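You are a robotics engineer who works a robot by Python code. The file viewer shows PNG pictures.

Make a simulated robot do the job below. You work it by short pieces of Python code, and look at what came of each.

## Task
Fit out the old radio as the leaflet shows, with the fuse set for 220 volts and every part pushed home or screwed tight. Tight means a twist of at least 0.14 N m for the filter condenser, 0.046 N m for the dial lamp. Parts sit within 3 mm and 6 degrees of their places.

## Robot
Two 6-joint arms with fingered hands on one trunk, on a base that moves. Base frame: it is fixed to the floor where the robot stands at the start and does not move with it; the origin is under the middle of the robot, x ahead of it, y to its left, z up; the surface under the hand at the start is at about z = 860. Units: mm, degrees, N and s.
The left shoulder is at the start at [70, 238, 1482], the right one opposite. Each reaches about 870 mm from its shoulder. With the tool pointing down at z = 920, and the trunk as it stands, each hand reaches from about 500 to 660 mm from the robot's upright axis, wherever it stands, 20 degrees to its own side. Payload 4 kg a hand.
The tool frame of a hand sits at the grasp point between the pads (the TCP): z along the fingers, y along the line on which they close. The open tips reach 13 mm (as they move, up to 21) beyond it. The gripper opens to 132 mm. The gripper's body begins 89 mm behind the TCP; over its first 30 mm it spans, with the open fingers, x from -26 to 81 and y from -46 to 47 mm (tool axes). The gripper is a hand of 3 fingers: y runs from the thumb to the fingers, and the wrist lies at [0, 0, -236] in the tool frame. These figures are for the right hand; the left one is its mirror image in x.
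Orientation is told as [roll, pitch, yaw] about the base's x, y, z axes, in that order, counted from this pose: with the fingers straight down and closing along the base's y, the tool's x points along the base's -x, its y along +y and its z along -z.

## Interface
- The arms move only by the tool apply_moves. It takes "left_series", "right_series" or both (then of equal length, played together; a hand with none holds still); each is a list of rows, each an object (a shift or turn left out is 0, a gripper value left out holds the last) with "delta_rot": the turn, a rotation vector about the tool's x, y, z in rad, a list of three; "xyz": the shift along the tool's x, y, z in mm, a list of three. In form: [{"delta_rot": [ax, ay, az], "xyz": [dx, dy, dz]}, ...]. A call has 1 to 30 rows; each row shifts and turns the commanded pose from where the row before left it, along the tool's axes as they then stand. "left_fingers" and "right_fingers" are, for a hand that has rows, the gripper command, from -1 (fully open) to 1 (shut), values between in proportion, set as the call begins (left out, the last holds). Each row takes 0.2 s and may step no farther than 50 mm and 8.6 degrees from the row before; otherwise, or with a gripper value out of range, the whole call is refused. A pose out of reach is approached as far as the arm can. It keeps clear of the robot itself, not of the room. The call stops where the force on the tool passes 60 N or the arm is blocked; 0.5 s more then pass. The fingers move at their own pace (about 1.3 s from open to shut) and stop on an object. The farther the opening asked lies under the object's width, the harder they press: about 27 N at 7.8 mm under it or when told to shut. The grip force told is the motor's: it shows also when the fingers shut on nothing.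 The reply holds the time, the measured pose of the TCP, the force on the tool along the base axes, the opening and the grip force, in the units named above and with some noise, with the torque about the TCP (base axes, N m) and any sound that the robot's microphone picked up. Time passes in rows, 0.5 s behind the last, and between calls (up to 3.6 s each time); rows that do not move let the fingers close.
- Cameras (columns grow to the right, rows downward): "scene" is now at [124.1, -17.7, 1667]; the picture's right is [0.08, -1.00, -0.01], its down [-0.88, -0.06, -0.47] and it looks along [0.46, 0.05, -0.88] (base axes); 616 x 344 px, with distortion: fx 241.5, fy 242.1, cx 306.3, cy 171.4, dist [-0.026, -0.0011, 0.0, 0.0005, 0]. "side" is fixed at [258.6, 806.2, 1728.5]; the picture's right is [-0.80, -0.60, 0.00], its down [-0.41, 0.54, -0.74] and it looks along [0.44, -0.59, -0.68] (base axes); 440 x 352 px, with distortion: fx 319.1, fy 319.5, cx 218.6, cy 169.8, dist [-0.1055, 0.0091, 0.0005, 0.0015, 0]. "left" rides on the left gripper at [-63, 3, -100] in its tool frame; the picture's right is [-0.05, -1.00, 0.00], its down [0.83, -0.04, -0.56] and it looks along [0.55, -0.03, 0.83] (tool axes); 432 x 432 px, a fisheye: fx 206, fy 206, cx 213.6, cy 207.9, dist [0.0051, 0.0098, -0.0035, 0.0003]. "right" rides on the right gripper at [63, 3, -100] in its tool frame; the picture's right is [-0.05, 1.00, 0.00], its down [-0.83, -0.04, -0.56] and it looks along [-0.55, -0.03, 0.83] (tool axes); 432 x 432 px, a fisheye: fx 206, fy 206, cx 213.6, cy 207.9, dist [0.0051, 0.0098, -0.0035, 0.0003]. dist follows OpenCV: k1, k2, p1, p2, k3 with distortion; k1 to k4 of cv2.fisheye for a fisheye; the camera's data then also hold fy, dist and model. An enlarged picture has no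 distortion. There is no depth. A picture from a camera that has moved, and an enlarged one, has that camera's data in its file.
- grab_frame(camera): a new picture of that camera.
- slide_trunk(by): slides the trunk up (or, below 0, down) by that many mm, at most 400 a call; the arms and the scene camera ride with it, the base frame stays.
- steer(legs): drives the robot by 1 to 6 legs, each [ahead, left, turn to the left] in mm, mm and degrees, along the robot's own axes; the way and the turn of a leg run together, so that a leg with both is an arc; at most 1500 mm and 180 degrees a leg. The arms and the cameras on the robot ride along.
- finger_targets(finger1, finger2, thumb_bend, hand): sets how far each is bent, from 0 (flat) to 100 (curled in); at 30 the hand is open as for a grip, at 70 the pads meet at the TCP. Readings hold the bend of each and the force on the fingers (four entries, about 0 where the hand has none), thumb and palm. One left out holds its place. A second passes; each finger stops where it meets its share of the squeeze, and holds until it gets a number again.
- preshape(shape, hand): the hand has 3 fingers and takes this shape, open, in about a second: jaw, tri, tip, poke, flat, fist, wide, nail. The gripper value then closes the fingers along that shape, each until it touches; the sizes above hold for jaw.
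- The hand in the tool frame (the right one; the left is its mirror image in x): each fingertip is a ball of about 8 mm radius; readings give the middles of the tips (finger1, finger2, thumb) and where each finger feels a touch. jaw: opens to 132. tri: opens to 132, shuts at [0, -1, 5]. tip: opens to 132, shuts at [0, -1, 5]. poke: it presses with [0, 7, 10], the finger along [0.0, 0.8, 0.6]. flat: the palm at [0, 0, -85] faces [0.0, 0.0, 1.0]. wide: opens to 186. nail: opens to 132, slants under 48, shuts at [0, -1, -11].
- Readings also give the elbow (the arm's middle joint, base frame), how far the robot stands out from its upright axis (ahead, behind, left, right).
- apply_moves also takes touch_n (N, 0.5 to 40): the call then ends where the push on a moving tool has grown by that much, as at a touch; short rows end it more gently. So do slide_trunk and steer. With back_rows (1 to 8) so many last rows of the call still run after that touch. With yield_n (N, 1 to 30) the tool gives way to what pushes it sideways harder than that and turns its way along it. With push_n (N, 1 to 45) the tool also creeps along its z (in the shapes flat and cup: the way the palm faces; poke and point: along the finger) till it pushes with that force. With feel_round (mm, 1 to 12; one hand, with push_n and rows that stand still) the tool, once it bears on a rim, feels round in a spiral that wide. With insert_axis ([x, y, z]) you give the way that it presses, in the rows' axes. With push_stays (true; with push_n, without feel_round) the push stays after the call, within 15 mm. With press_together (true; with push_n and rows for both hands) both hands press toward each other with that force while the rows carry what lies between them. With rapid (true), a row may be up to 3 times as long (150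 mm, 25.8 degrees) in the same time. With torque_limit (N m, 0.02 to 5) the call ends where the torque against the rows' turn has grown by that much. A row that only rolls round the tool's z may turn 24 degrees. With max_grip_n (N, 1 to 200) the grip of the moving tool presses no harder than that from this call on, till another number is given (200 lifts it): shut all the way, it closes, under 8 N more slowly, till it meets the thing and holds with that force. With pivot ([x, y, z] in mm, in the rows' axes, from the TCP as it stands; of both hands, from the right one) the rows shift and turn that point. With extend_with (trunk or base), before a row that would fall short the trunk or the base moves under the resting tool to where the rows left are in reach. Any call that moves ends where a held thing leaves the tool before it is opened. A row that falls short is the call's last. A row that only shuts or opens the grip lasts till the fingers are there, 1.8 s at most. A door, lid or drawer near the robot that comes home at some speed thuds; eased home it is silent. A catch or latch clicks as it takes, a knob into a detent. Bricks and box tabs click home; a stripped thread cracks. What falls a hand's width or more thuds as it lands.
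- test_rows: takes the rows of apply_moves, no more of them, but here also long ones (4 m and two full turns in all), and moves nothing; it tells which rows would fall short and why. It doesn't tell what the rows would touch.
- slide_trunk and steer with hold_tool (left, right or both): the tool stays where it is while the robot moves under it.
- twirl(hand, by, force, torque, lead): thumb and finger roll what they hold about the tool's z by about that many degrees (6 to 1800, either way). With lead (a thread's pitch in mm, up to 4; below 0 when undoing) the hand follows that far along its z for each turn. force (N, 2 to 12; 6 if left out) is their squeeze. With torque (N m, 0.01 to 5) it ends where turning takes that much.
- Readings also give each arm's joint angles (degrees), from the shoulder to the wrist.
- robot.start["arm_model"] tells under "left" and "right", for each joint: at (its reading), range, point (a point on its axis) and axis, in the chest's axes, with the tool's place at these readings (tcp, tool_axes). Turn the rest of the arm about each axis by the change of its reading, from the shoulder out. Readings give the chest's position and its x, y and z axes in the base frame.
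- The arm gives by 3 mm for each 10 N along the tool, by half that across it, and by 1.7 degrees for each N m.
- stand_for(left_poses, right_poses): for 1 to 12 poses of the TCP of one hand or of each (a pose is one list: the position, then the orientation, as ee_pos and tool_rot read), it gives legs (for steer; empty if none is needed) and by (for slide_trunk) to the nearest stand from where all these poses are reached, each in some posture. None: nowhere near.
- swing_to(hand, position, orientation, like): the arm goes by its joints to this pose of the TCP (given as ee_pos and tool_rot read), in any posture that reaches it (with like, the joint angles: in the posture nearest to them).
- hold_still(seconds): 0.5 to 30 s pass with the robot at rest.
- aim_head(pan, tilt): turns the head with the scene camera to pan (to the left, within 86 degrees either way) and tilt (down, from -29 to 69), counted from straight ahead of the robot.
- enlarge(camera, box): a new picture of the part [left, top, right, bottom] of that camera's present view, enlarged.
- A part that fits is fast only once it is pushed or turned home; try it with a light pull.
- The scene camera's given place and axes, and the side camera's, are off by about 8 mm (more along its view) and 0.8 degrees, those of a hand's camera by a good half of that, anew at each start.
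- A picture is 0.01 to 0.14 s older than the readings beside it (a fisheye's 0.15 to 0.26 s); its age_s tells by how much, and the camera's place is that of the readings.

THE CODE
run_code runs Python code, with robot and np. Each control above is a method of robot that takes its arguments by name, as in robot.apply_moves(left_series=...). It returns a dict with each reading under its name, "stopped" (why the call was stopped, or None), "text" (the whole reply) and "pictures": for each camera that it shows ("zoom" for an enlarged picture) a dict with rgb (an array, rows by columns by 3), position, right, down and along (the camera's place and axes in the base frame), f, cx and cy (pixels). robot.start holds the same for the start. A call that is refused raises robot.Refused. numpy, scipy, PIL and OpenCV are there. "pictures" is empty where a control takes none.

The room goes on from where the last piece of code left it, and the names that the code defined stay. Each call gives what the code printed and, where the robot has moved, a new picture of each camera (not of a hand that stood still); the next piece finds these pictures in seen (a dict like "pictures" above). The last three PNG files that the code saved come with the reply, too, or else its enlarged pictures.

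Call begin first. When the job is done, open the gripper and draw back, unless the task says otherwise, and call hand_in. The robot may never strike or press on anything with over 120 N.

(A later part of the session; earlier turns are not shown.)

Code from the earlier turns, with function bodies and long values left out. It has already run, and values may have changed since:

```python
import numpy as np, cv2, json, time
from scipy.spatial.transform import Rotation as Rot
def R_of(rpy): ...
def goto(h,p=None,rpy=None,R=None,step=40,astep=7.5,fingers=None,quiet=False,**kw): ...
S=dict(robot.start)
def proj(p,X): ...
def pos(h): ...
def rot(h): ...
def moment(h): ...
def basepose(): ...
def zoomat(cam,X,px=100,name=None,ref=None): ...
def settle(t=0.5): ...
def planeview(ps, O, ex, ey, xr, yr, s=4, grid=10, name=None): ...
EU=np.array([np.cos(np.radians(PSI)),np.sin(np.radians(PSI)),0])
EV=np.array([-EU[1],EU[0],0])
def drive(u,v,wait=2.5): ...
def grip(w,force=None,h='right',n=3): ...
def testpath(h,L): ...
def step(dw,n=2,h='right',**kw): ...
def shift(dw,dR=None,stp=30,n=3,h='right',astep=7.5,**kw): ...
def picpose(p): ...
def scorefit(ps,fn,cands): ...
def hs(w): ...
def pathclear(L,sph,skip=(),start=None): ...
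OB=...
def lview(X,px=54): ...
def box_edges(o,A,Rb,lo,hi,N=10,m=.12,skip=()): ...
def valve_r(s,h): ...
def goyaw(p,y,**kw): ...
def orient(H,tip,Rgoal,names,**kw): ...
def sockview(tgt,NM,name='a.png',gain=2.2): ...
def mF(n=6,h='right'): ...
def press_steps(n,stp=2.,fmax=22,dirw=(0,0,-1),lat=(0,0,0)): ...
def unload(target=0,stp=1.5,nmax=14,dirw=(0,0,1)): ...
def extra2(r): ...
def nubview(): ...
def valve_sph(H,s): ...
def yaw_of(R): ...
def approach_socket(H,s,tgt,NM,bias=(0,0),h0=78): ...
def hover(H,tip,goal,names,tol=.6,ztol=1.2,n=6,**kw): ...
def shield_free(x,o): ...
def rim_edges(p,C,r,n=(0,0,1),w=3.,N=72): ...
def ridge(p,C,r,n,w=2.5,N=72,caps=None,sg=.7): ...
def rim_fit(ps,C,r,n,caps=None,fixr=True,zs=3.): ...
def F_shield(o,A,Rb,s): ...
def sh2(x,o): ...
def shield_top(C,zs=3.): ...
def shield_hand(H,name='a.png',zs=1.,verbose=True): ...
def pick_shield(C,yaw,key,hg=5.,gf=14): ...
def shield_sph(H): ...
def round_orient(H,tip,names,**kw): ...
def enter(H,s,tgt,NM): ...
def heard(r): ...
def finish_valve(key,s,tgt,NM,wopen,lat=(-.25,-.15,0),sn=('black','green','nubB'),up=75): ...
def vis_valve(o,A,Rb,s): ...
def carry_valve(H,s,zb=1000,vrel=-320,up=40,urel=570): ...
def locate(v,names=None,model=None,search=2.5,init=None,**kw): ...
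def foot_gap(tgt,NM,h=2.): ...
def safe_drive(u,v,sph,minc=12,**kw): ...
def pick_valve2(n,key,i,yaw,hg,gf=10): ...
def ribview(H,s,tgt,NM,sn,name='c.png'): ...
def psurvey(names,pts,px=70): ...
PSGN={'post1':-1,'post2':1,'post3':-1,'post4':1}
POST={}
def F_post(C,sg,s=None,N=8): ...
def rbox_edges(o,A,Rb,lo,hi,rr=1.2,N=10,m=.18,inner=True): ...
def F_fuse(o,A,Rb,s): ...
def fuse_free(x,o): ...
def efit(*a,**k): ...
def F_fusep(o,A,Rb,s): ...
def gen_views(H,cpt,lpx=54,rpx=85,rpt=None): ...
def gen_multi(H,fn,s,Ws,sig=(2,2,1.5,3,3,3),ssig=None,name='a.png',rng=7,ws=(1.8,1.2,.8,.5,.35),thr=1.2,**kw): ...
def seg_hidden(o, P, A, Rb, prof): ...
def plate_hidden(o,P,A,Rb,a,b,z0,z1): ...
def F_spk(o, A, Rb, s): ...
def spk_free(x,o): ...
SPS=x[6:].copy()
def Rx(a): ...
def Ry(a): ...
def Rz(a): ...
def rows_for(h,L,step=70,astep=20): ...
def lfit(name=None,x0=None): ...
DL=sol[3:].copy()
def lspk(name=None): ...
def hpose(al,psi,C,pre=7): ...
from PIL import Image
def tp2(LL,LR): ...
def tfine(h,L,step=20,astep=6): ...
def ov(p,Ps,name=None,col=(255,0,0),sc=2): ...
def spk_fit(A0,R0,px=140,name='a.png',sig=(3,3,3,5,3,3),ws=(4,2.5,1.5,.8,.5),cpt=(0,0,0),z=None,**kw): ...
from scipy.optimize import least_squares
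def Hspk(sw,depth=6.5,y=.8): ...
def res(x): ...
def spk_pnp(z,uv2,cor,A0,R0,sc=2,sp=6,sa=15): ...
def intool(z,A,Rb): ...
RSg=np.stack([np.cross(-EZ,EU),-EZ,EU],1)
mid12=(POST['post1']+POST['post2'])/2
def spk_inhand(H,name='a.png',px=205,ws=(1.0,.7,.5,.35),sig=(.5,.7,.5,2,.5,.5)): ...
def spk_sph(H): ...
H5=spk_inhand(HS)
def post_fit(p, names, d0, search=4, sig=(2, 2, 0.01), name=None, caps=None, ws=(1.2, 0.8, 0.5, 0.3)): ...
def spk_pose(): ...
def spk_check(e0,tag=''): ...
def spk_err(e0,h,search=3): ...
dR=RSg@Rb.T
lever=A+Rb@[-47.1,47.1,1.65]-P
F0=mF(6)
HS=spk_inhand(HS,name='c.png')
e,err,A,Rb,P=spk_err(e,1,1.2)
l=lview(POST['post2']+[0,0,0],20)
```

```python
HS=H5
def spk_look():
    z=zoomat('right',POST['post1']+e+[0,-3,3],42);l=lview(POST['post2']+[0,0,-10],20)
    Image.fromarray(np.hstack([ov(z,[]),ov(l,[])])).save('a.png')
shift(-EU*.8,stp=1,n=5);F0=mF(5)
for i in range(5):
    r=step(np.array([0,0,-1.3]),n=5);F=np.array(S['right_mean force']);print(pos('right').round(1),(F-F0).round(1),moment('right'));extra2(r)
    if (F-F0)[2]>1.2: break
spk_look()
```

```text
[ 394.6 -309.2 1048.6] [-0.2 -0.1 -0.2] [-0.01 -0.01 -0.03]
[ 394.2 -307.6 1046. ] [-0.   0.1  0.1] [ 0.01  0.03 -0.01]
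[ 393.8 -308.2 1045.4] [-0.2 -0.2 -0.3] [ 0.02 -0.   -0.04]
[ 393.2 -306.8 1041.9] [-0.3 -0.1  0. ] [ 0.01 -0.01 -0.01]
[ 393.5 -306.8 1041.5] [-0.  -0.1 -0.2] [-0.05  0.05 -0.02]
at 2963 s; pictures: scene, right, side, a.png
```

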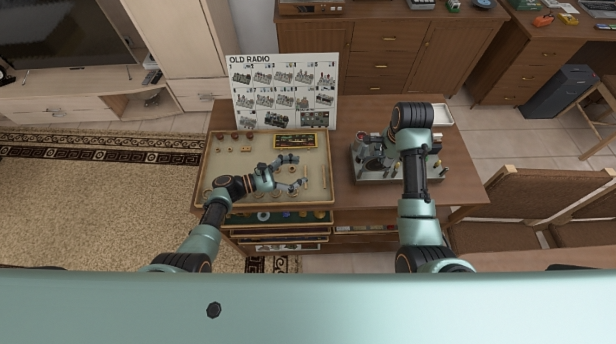

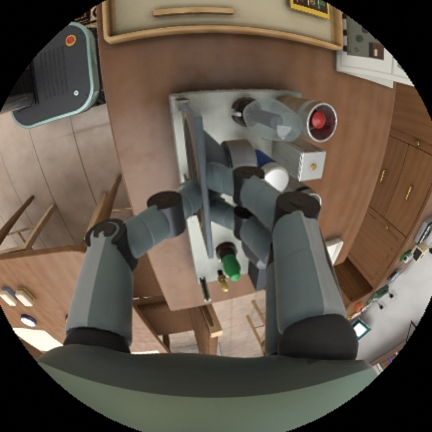

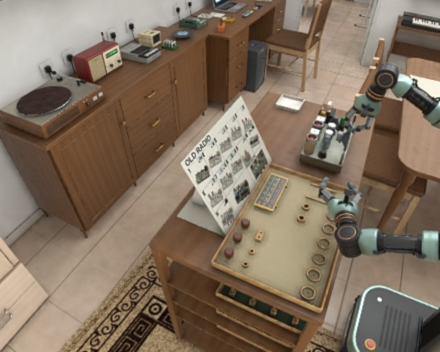

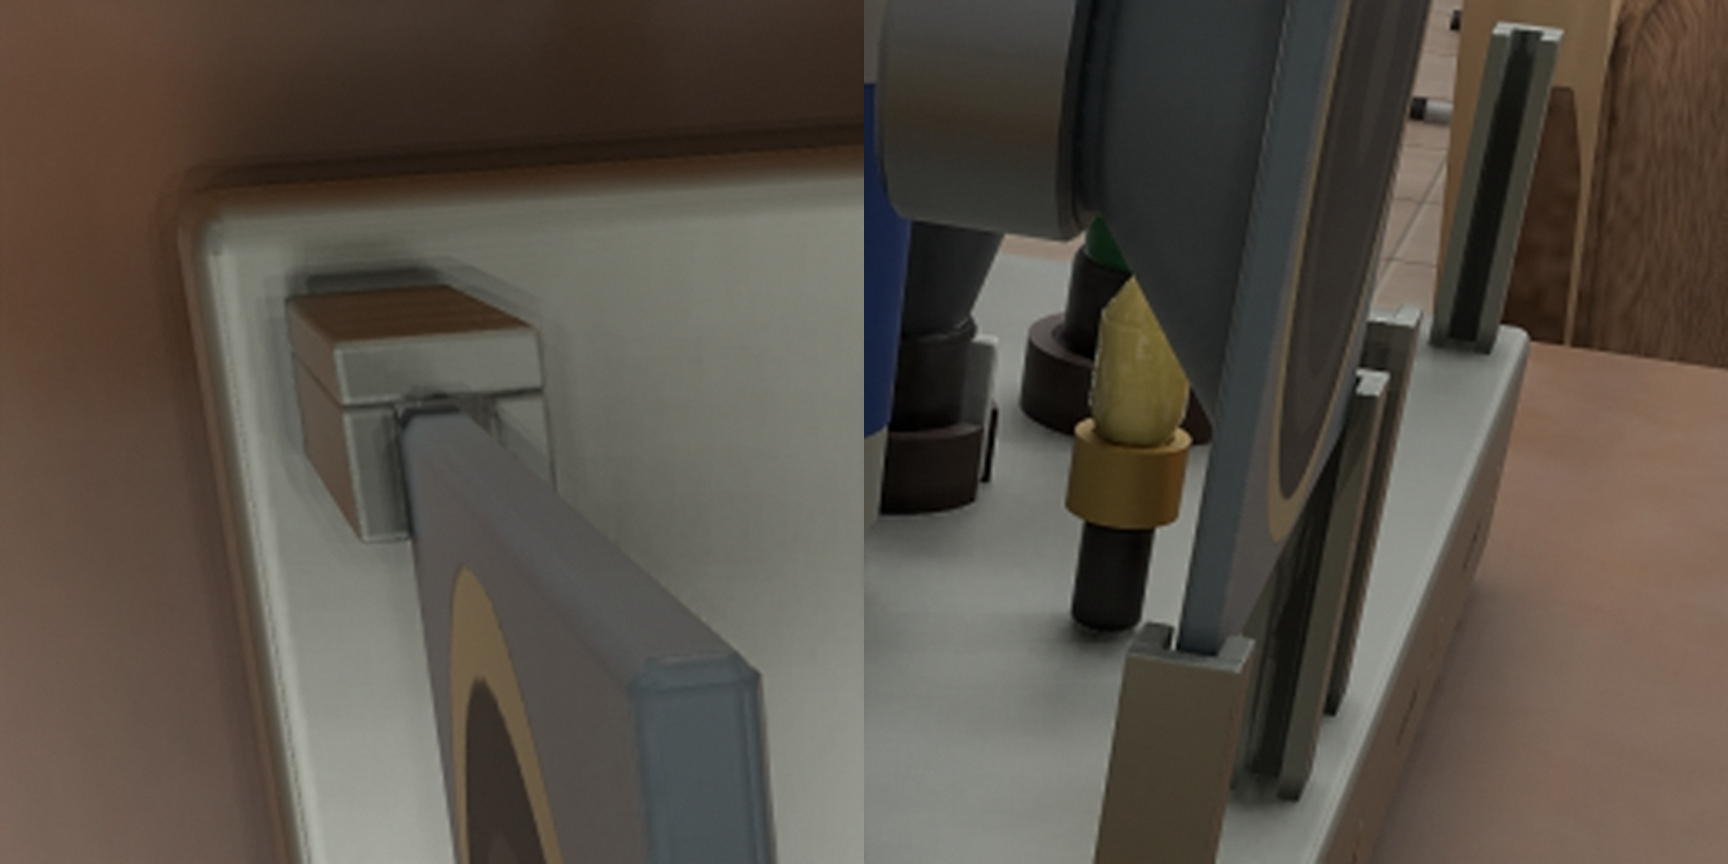

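```python
def slide_down(zend,F0,stp=3.,fstop=1.8,nmax=20,lat0=np.zeros(3)):
    lat=lat0.copy()
    for i in range(nmax):
        dz=min(stp,pos('right')[2]-zend)
        if dz<.3: break
        r=step(np.array([0,0,-dz])+lat,n=4);F=np.array(S['right_mean force'])-F0;print(pos('right').round(1),F.round(1),S['right_width']);extra2(r)
        lat=np.clip(np.where(np.abs(F)>.6,F*.25,0),-.7,.7)*[1,1,0]
        if F[2]>fstop or r['stopped']: return F
shift(EU*.3,stp=1,n=3)
slide_down(1003,F0)
spk_look()
```

```text
[ 394.4 -308.6 1040.9] [ 0.2 -0.   0.2] 0.8
[ 394.  -306.6 1037.5] [-0.1 -0.   0.2] 0.8
[ 394.5 -308.1 1034.9] [-0.4  0.3  0. ] 0.8
[ 394.4 -308.1 1031.3] [-0. -0.  0.] 0.8
[ 393.1 -307.8 1028.4] [-0.3  0.1 -0.3] 0.8
[ 394.3 -307.8 1024.5] [-0.2  0.1  0.1] 0.8
[ 393.  -308.2 1022. ] [ 0.  -0.1  0. ] 0.8
[ 394.3 -307.3 1016.9] [-0.2  0.  -0.1] 0.8
[ 394.1 -308.3 1015.8] [-0.2 -0.3  0. ] 0.8
[ 393.7 -307.  1013.2] [ 0.6 -0.   0. ] 0.8
[ 394.3 -308.4 1009.3] [0.4 0.1 0. ] 0.8
[ 392.9 -307.2 1007.1] [0.2 0.1 0.2] 0.8
[ 394.  -307.9 1005.7] [ 0.7 -0.  -0.1] 0.8
[ 395.1 -307.1 1000.9] [ 0.1 -0.2  0.1] 0.8
at 2979 s; pictures: scene, right, side, a.png
```

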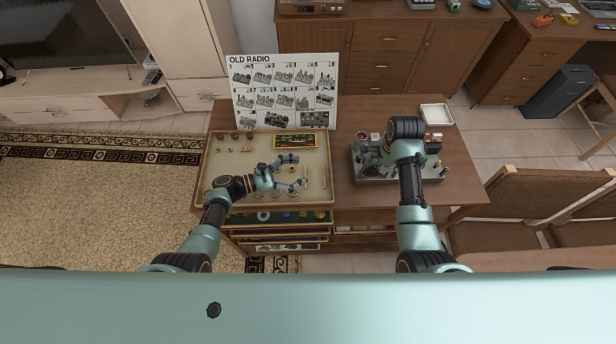

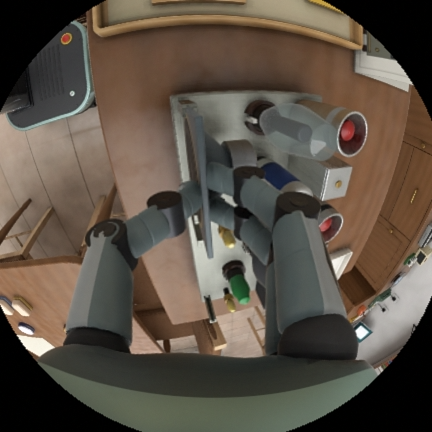

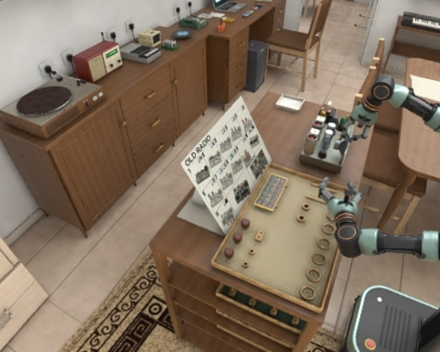

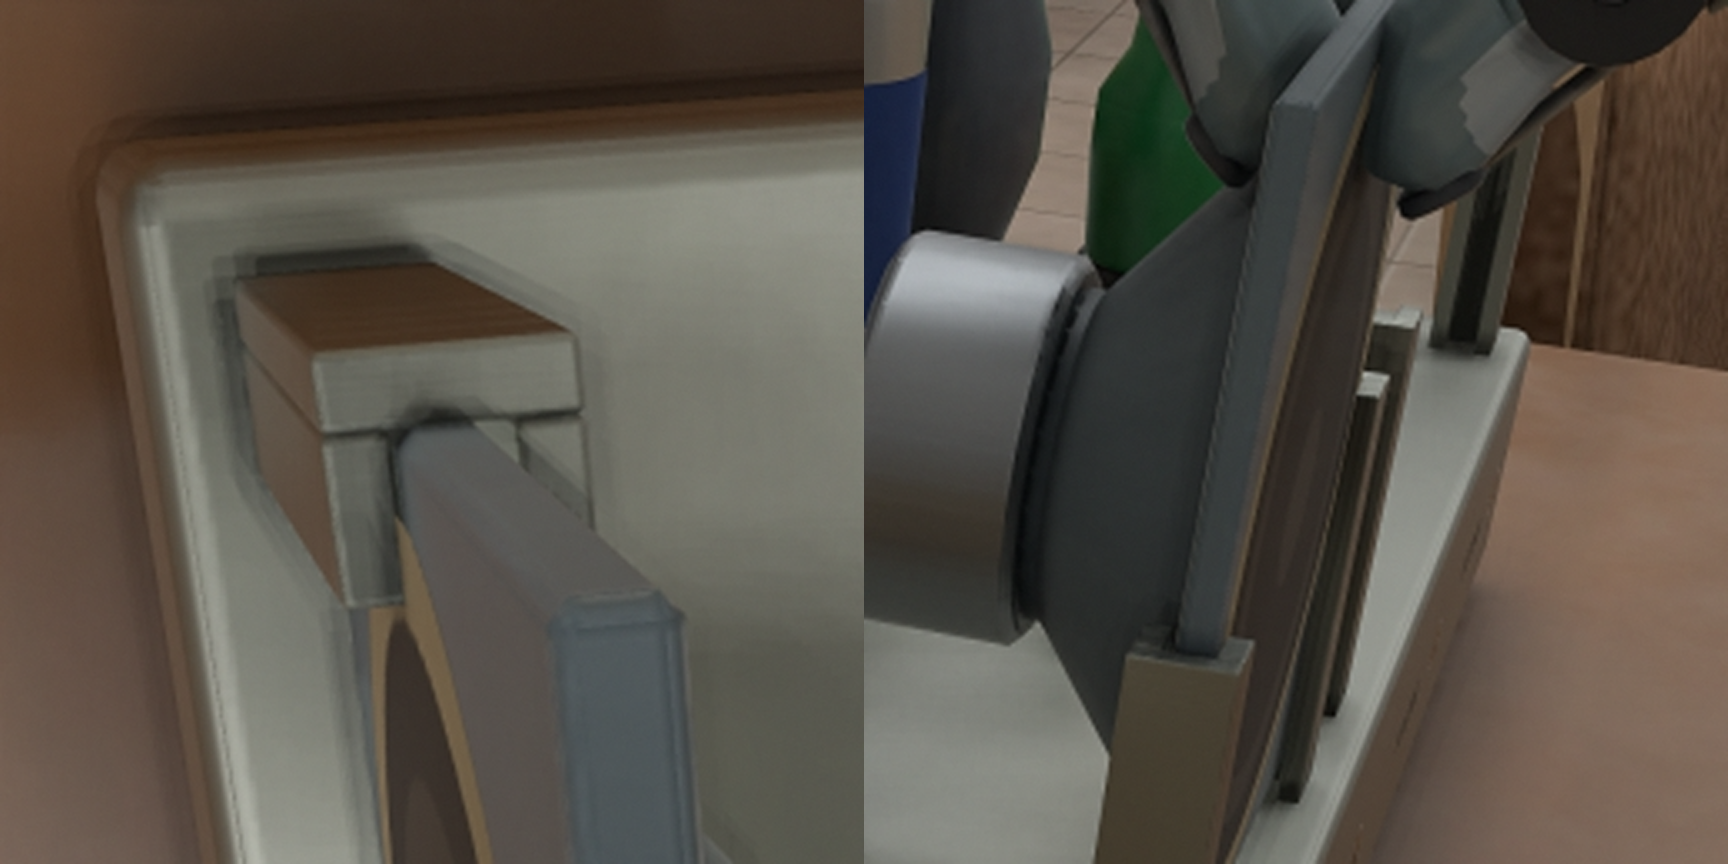

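```python
r=press_steps(9,1.5,fmax=-8) if False else None
for i in range(10):
    r=step(np.array([0,0,-1.3]),n=4);F=np.array(S['right_mean force'])-F0;print(pos('right').round(1),F.round(1),S['right_width'],S['right_finger forces'][:5]);extra2(r)
    if F[2]>12 or 'heard' in r['text']: break
spk_look()
```

```text
[ 393.2 -307.8  999.8] [ 0.2 -0.1 -0.3] 0.8 [12.9, 12.1, 0.0, 0.1, 24.6]
[ 394.6 -307.5  999. ] [-0.3 -0.1  0. ] 0.8 [12.7, 12.2, 0.0, 0.0, 24.7]
[ 393.8 -308.7  999.5] [ 0.2 -0.4  1.6] 0.8 [13.5, 12.7, 0.0, 0.1, 24.5]
[ 393.9 -308.6  999.3] [ 0.3 -0.6  5.4] 0.9 [14.0, 13.4, 0.0, 0.0, 25.1]
[ 393.7 -308.6  999.3] [ 0.7 -0.7  7.2] 0.9 [14.6, 13.8, 0.1, 0.0, 25.1]
[ 394.3 -308.5  999.1] [ 0.3 -0.8  9.1] 1.6 [14.6, 14.3, 0.0, 0.0, 25.9]
[ 394.4 -308.3  998.2] [ 0.5 -0.6 12.5] 1.3 [15.2, 15.0, 0.0, 0.0, 26.4]
at 2987 s; pictures: scene, right, side, a.png
```

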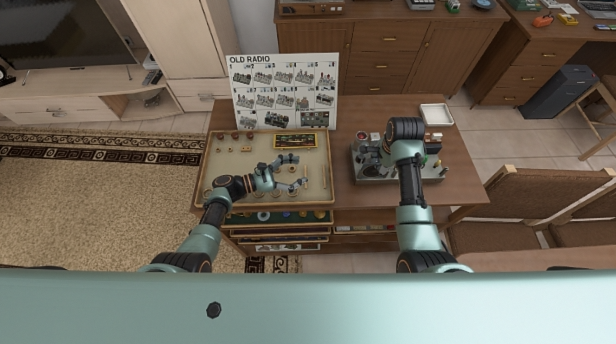

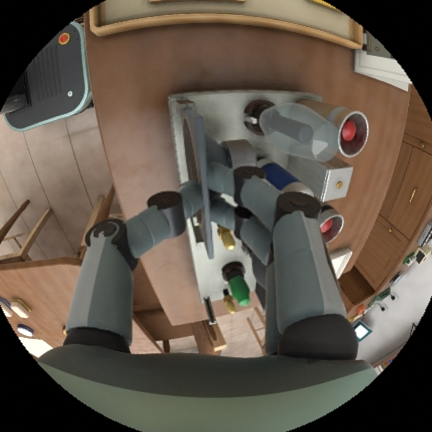

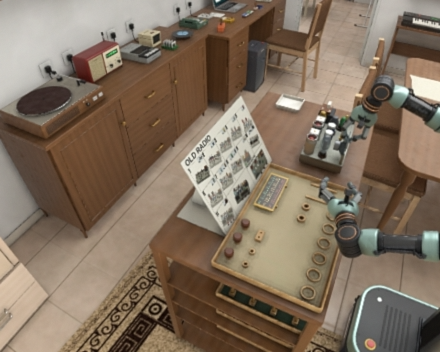

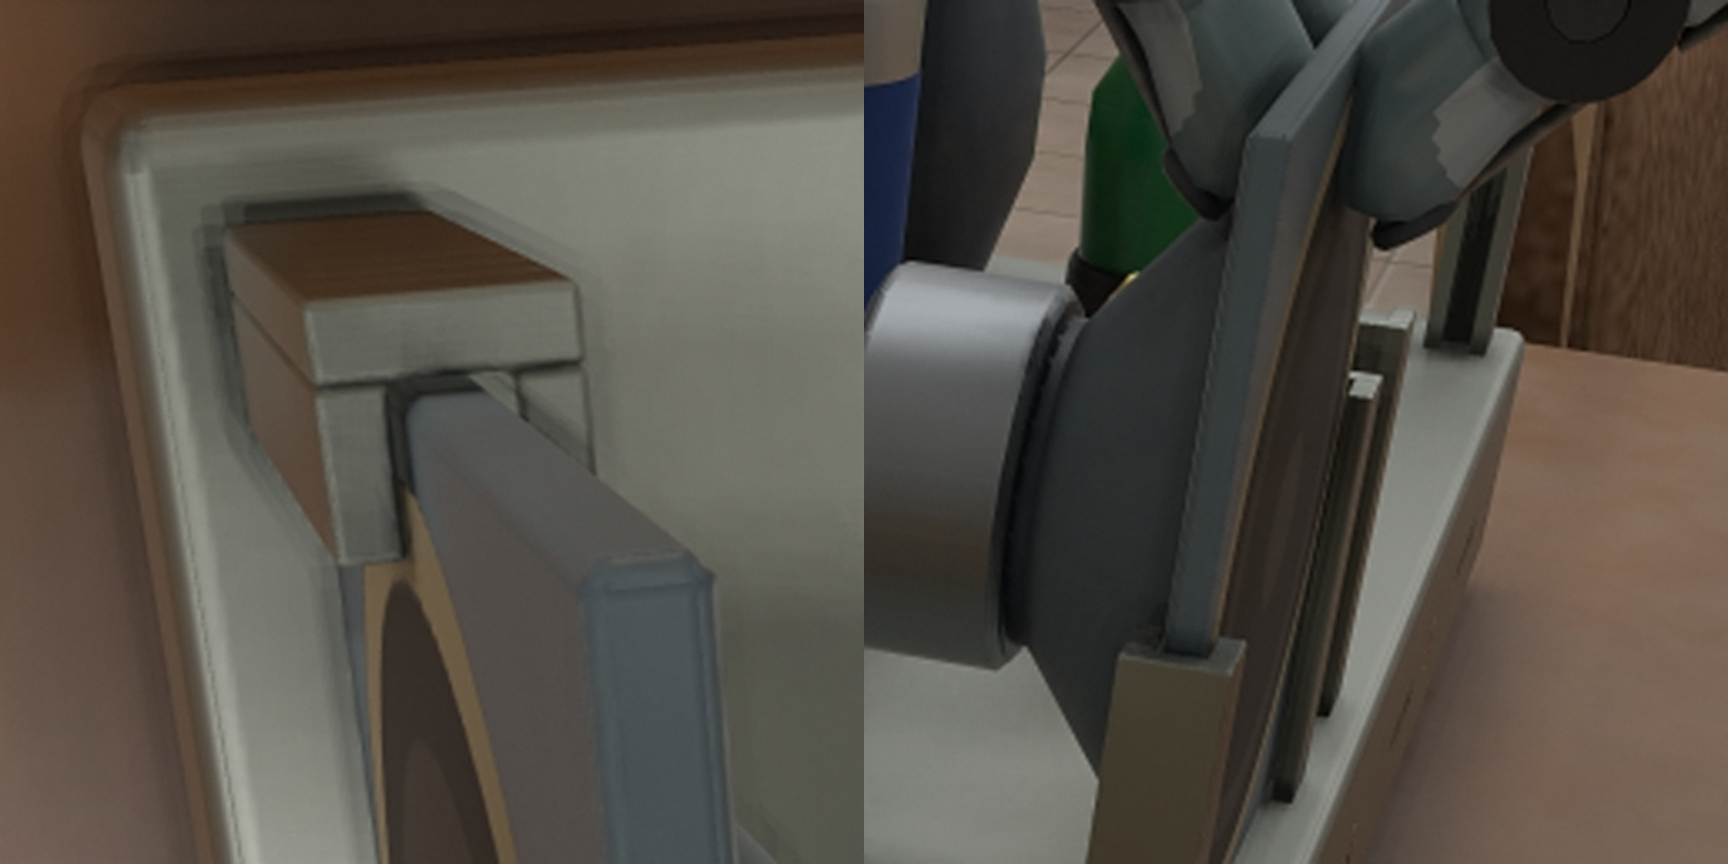

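```python
l=lview(mid12+[0,10,-46],22);ov(l,[],'a.png')
for i in range(2):
    r=step(np.array([0,0,-1.5]),n=4);F=np.array(S['right_mean force'])-F0;print(pos('right').round(1),F.round(1),S['right_width'],S['right_finger forces'][:5]);extra2(r)
l2=lview(mid12+[0,10,-46],22)
unload(0.5)
l3=lview(mid12+[0,10,-46],22)
Image.fromarray(np.hstack([ov(l2,[]),ov(l3,[])])).save('b.png')
```

```text
[ 394.8 -308.2  998. ] [ 0.4 -0.4 14.4] 1.8 [15.5, 15.5, 0.0, 0.1, 26.5]
[ 395.6 -308.7  997.6] [-0.  -1.1 16.1] 1.7 [15.8, 15.6, 0.1, 0.0, 27.6]
 unload [ 395.2 -308.7  997.8] [ 0.2 -0.3  8.7]
 unload [ 394.  -306.4  998.5] [ 0.9 -0.6  2.7]
 unload [ 394.  -306.4  998.6] [ 0.8 -0.8  1.7]
 unload [ 395.6 -307.4  999.1] [ 0.2 -0.4 -0.3]
at 2994 s; pictures: scene, side, a.png, b.png
```

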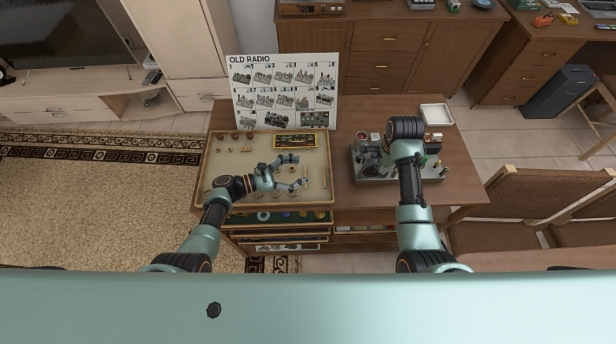

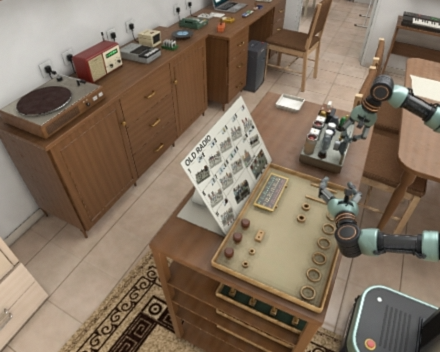

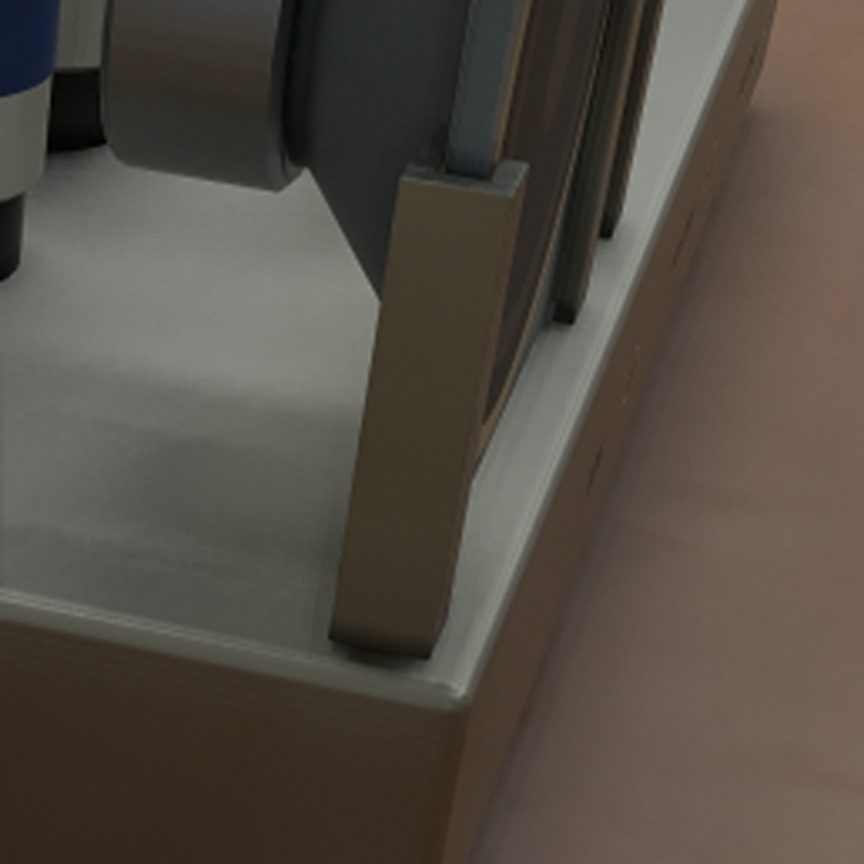

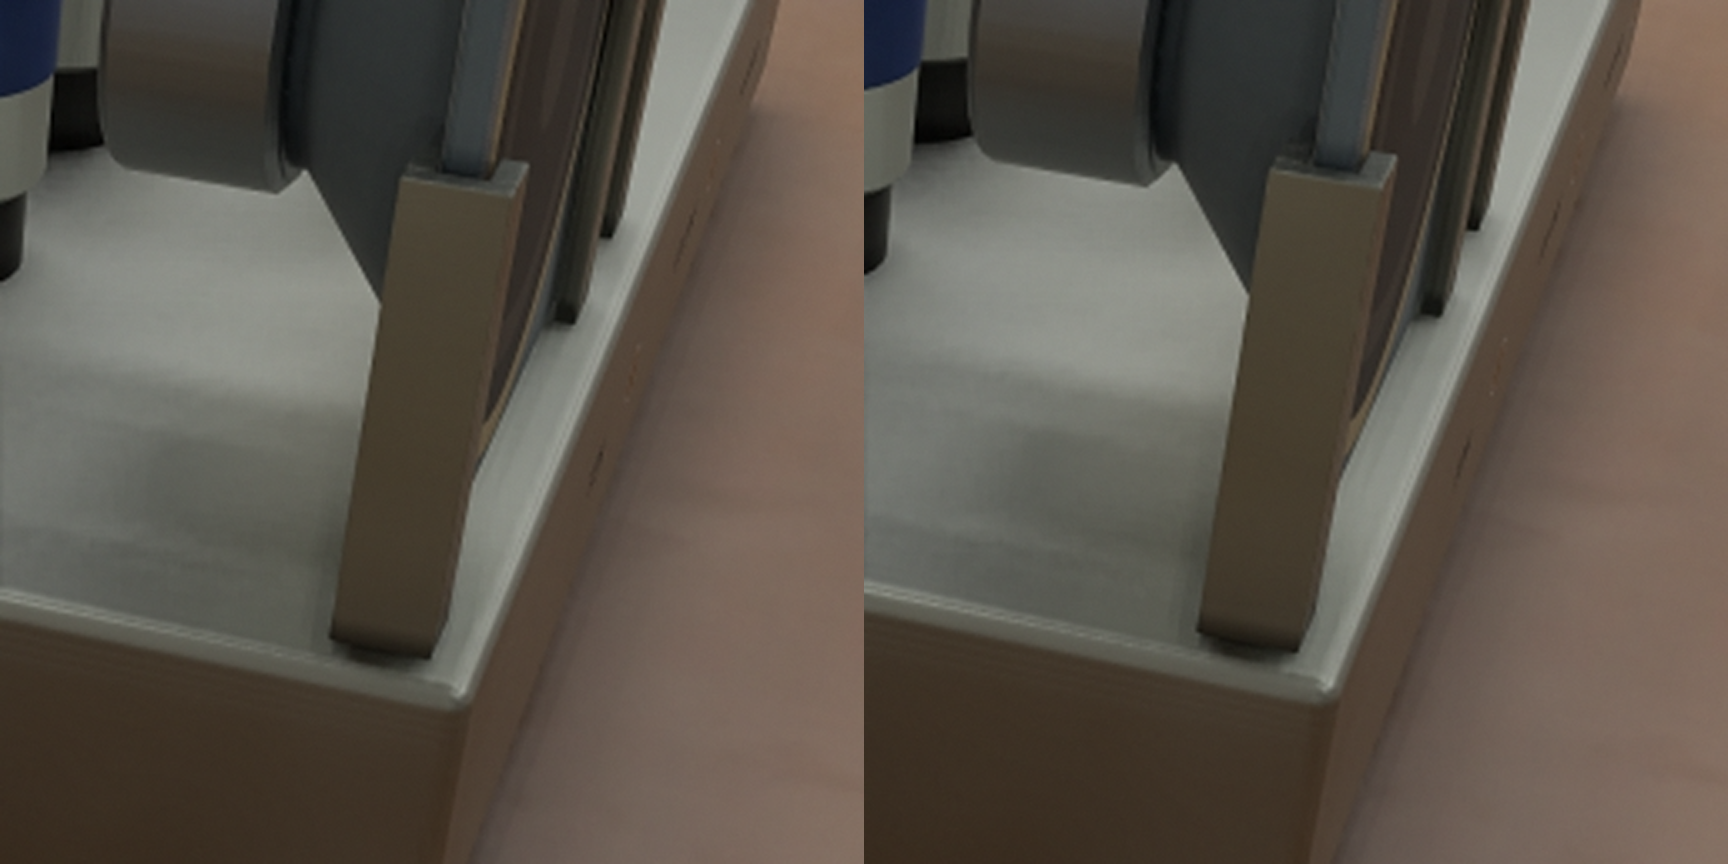

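```python
r=grip(16,None,n=8);extra2(r);print(S['right_width'],mF(4),S['right_finger forces'])
r=shift(np.array([0,0,22.]),stp=4,n=3);print(mF(3));extra2(r)
r=shift(np.array([-10,0,45.]),stp=10,n=3);extra2(r)
l=lview(mid12+[0,0,0],70);ov(l,[],'a.png')
z=zoomat('right',mid12+[15,0,20],150);ov(z,[],'b.png');
```

```text
16.4 [-0.09  0.03 -0.2 ] [0.1, 0.1, 0.0, 0.1, 0.0, 0.0]
[-0.18 -0.1  -0.04]
at 3002 s; pictures: scene, right, side, a.png, b.png
```

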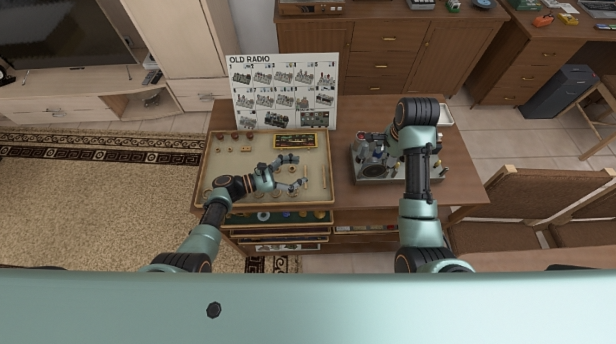

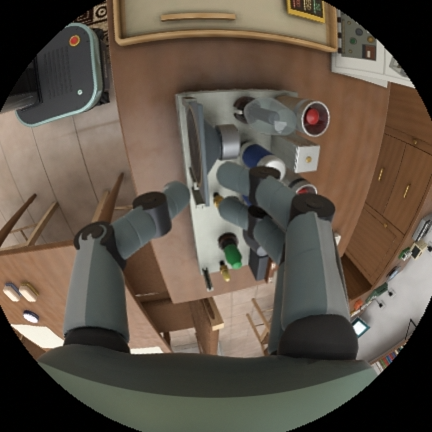

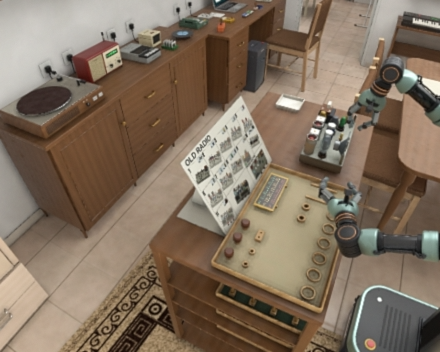

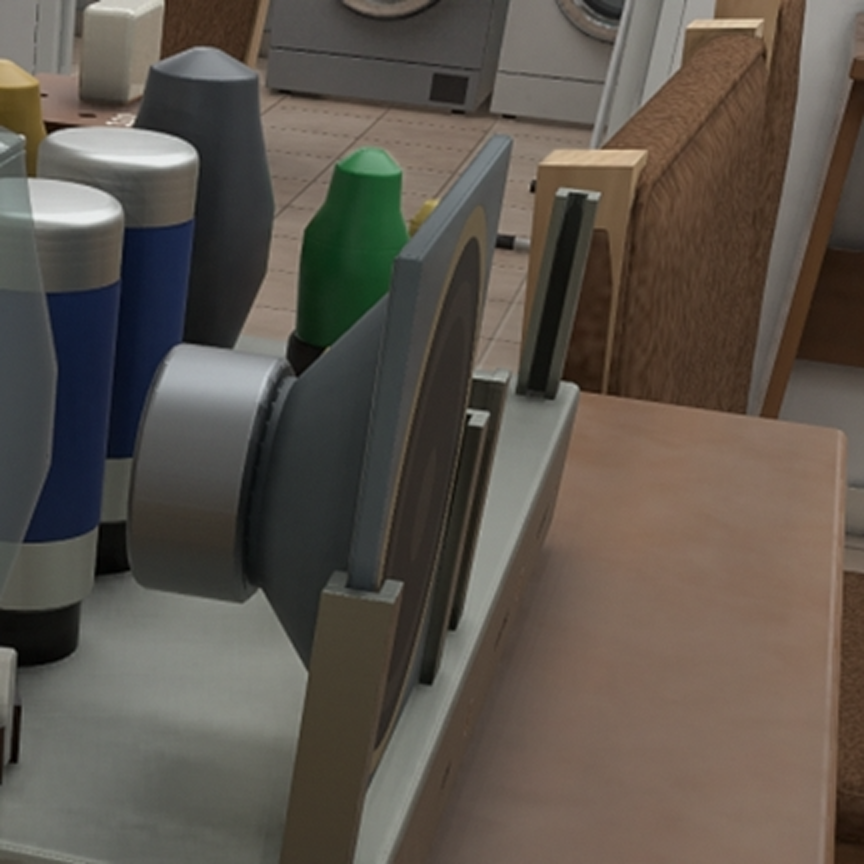

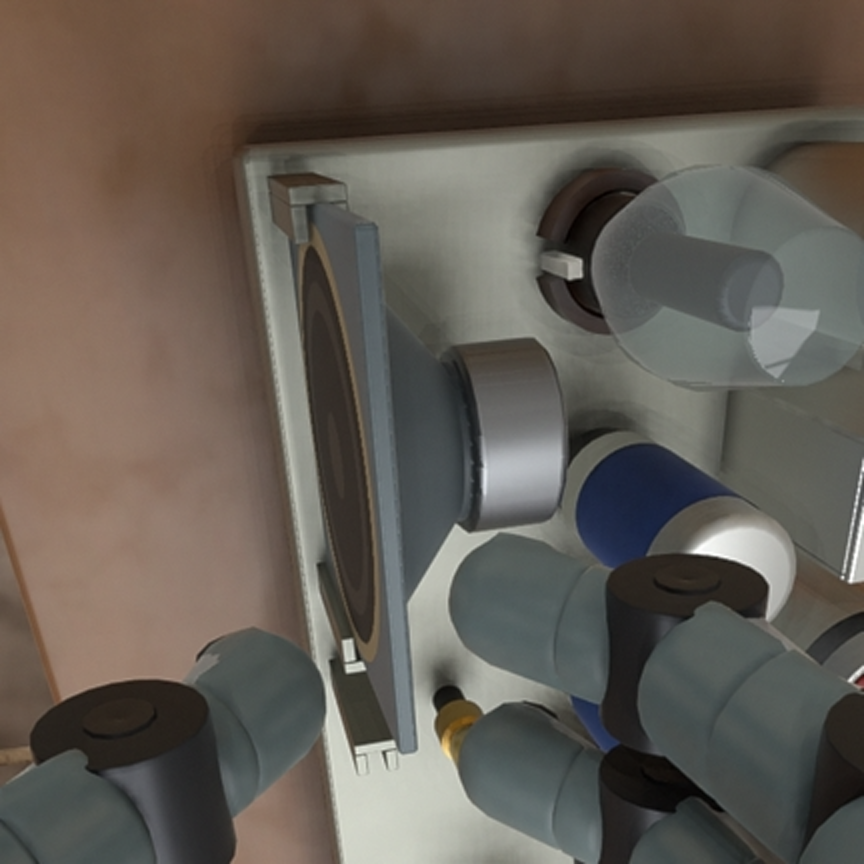

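```python
OB['spk']=('box',396.3,-310.4,2.5,47.2,1.52,905,999.5);OB['spkmag']=('box',419,-309.8,23,30,1.52,920,985)
b=basepose();B=np.array([b[0],b[1],0.])
L=[(B+[530,150,1020],Rx(-45)@R_of([0,0,-90])),(B+[560,230,1020],R_of([0,0,-90]))]
t_=testpath('left',L);print(t_);assert 'every' in t_
for p_,R_ in L: goto('left',p_,R=R_)
L=[(B+[570,-240,1060],R_of([0,0,-90]))];print(testpath('right',L),pathclear(L,hs(60)))
goto('right',L[0][0],R=L[0][1]);grip(100,None,n=5)
safe_drive(-140,150,hs(100));drive(-30,150)
b=basepose();B=np.array([b[0],b[1],0.]);print(pos('right'),pos('left'))
```

```text
every row is in reach
left t 3003.9 pos [ 385.9   90.1 1018.2] rot [ -0.1 -44.8 -89.6] F [-0.3 -0.4 -0.9] M [ 0.01  0.02 -0.01] w 61.1 g 0.1 stop None
left t 3006.3 pos [ 415.7  167.2 1020. ] rot [  0.    0.  -90.4] F [-0.8  0.6 -1. ] M [ 0.02 -0.01  0.01] w 61.1 g 0.1 stop None
every row is in reach [('vn_blue', 38.2), ('spk', 47.2), ('condA', 61.4)]
right t 3007.2 pos [ 427.6 -302.1 1061. ] rot [  0.   -0.1 -90.2] F [ 0.8  0.3 -0.9] M [0.04 0.04 0.  ] w 16.4 g 0.2 stop None
drive clear [('vn_blue', 38.9), ('spk', 52.8), ('condA', 62.3)]
base [-140.72  156.25   -0.2 ]
base [-23.49 148.65   0.  ]
[ 543.33  -89.07 1060.8 ] [ 531.52  380.66 1021.1 ]
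at 3019 s; pictures: scene, right, left, side
```

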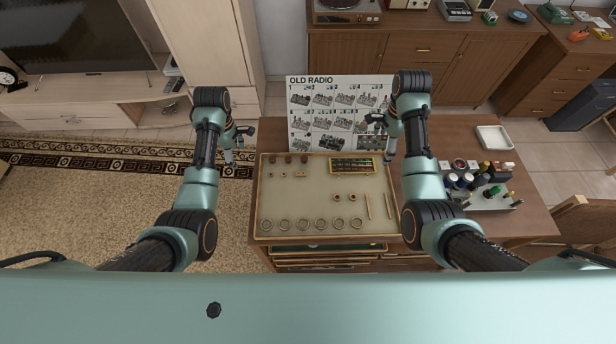

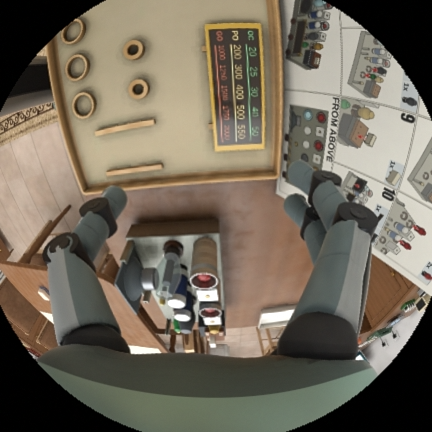

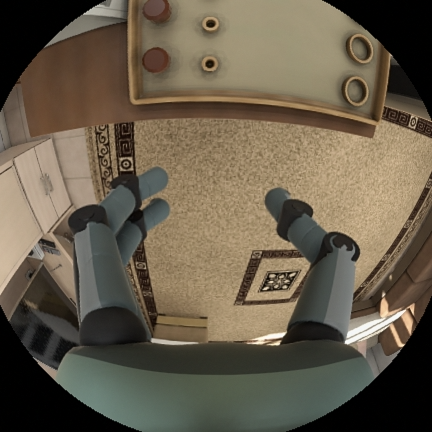

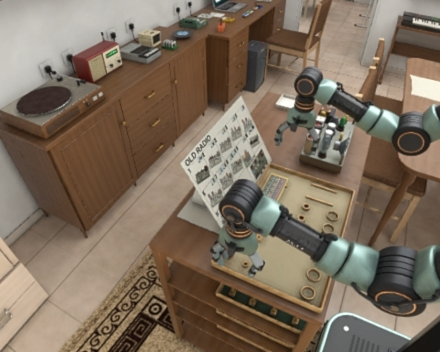

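```python
DV=[]
Cd=np.array([590,-28,876.])
DV.append(zoomat('right',Cd,150))
for p_,R_ in [((585,-75,960),R_of([0,0,-90])),((500,-70,935),R_of([0,0,-90]))]:
    print(testpath('right',[(p_,R_)]),pathclear([(np.array(p_),R_)],hs(100)))
    goto('right',np.array(p_,float),R=R_);settle(.7);DV.append(zoomat('right',Cd,230 if len(DV)==1 else 200))
for k,z in enumerate(DV): ov(z,[],'abc'[k]+'.png')
```

```text
every row is in reach [('leaflet', 46.5), ('rimB', 64.0), ('t_dial', 70.7)]
right t 3019.7 pos [585.6 -73.6 958.6] rot [  0.1  -0.1 -90. ] F [0.5 0.5 1.2] M [0.   0.   0.01] w 100.3 g 0.1 stop None
every row is in reach [('t_dial', 43.0), ('leaflet', 45.6), ('tray', 54.0)]
right t 3022.2 pos [500.8 -73.6 938. ] rot [  0.1  -0.1 -90. ] F [-0.4 -0.6 -0.3] M [-0.   -0.03  0.03] w 100.3 g 0.1 stop None
at 3023 s; pictures: scene, right, side, a.png, b.png, c.png
```

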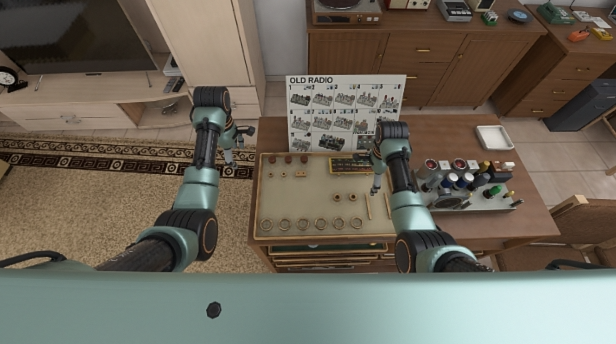

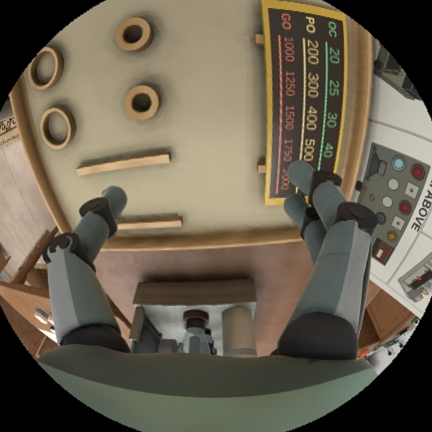

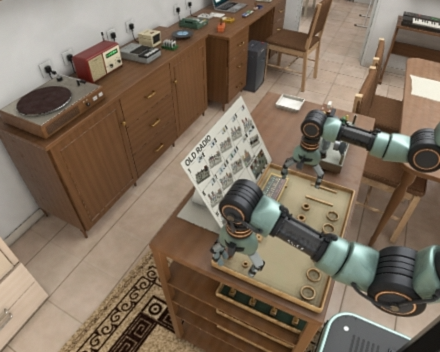

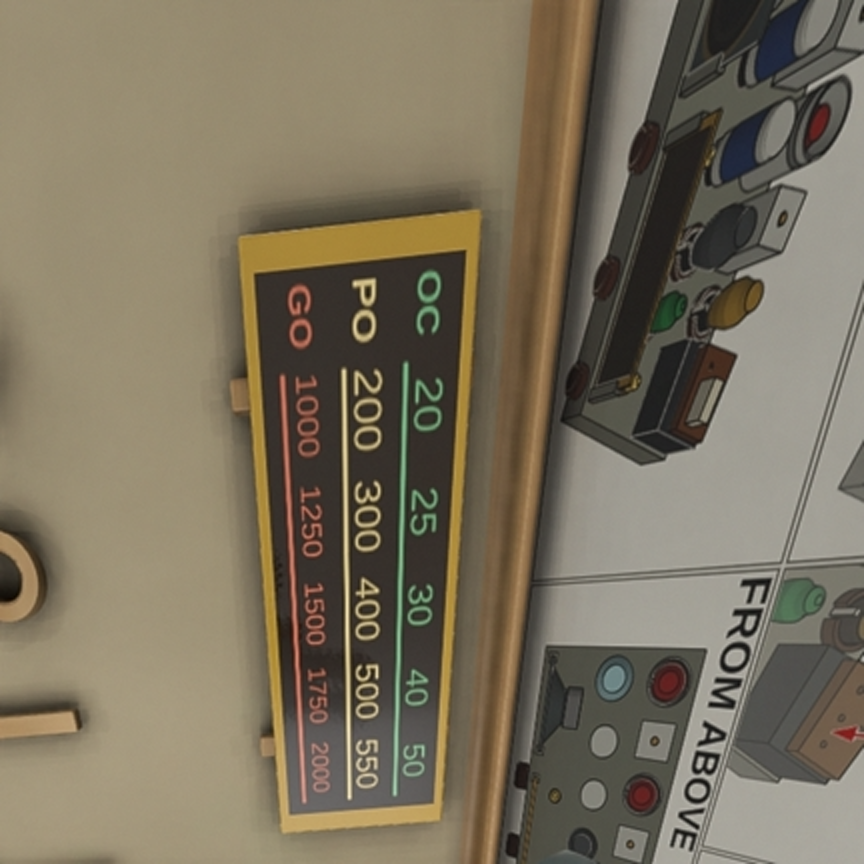

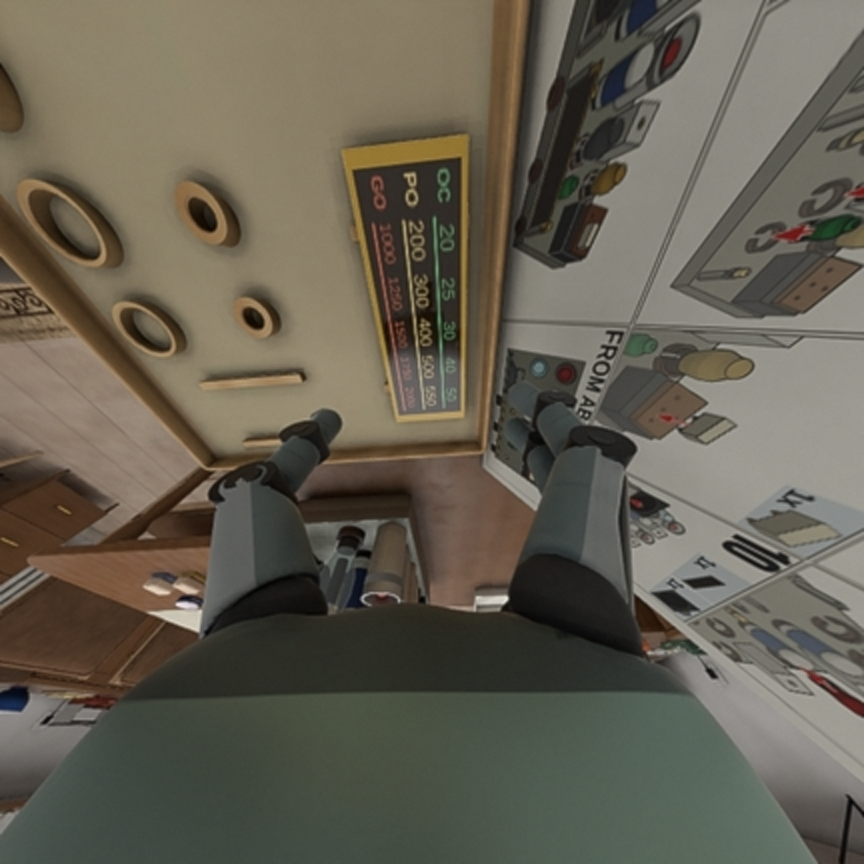

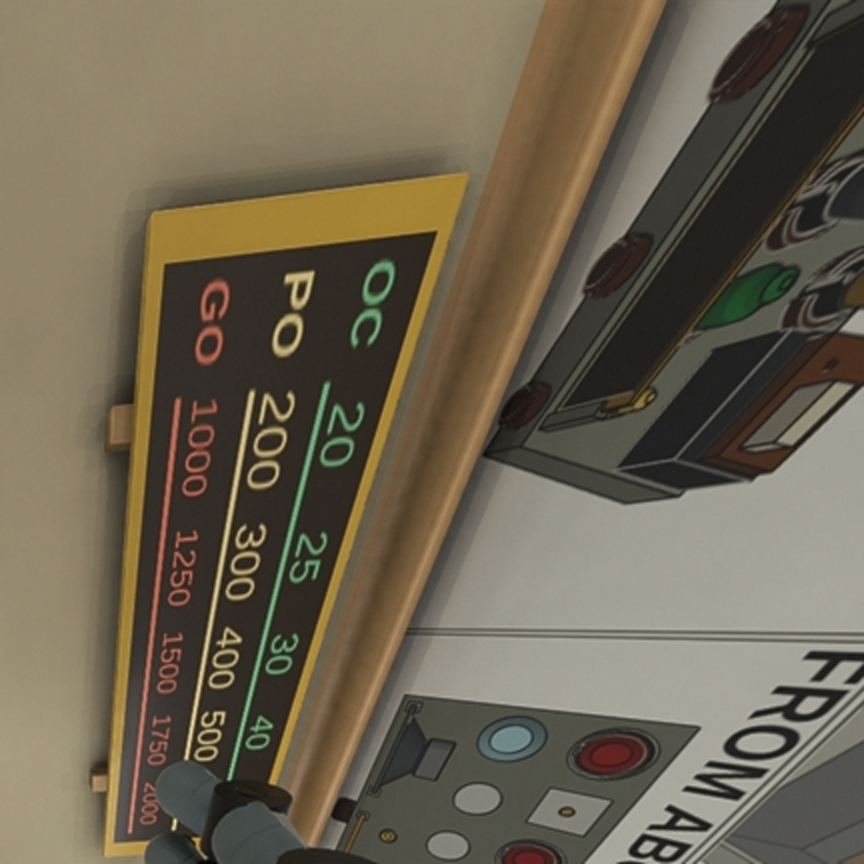

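```python
def px(u,v): return (np.array([u,v],float)+.5)/2-.5
def tri(obs_,X0):
    s=least_squares(lambda X:np.concatenate([proj(p,X[None])[0]-px(*uv) for p,uv in obs_]),np.array(X0,float));return s.x,np.abs(s.fun).max()
cs={'LB':[(238,237),(342,150),(152,212)],'LT':[(481,209),(469,134),(467,172)],'RB':[(281,832),(396,422),(110,856)],'RT':[(441,820),(465,418)]}
CX={}
for k,L in cs.items():
    CX[k],r_=tri(list(zip(DV,L)),Cd);print(k,CX[k].round(1),round(r_,2))
print(np.linalg.norm(CX['LB']-CX['RB']),np.linalg.norm(CX['LT']-CX['RT']),np.linalg.norm(CX['LB']-CX['LT']),np.linalg.norm(CX['RB']-CX['RT']))
im=planeview([DV[0]],np.array([0,0,877.]),np.array([0,-1.,0]),np.array([-1.,0,0]),(-90,140),(-660,-530),s=5,name='a.png')
print(type(im))
im=planeview([DV[2]],np.array([0,0,877.]),np.array([0,-1.,0]),np.array([-1.,0,0]),(-90,140),(-660,-530),s=5,name='b.png')
ov(zoomat('right',[552,25,872],45),[],'c.png');
```

```text
LB [547.1  60.  875.5] 2.1
LT [619.2  62.8 873.3] 2.43
RB [ 552.4 -116.8  881. ] 1.22
RT [ 624.4 -119.   871.6] 0.3
176.95111368121206 181.8570976028263 72.22420701846286 72.67602811667675
<class 'numpy.ndarray'>
at 3023 s; pictures: a.png, b.png, c.png
```

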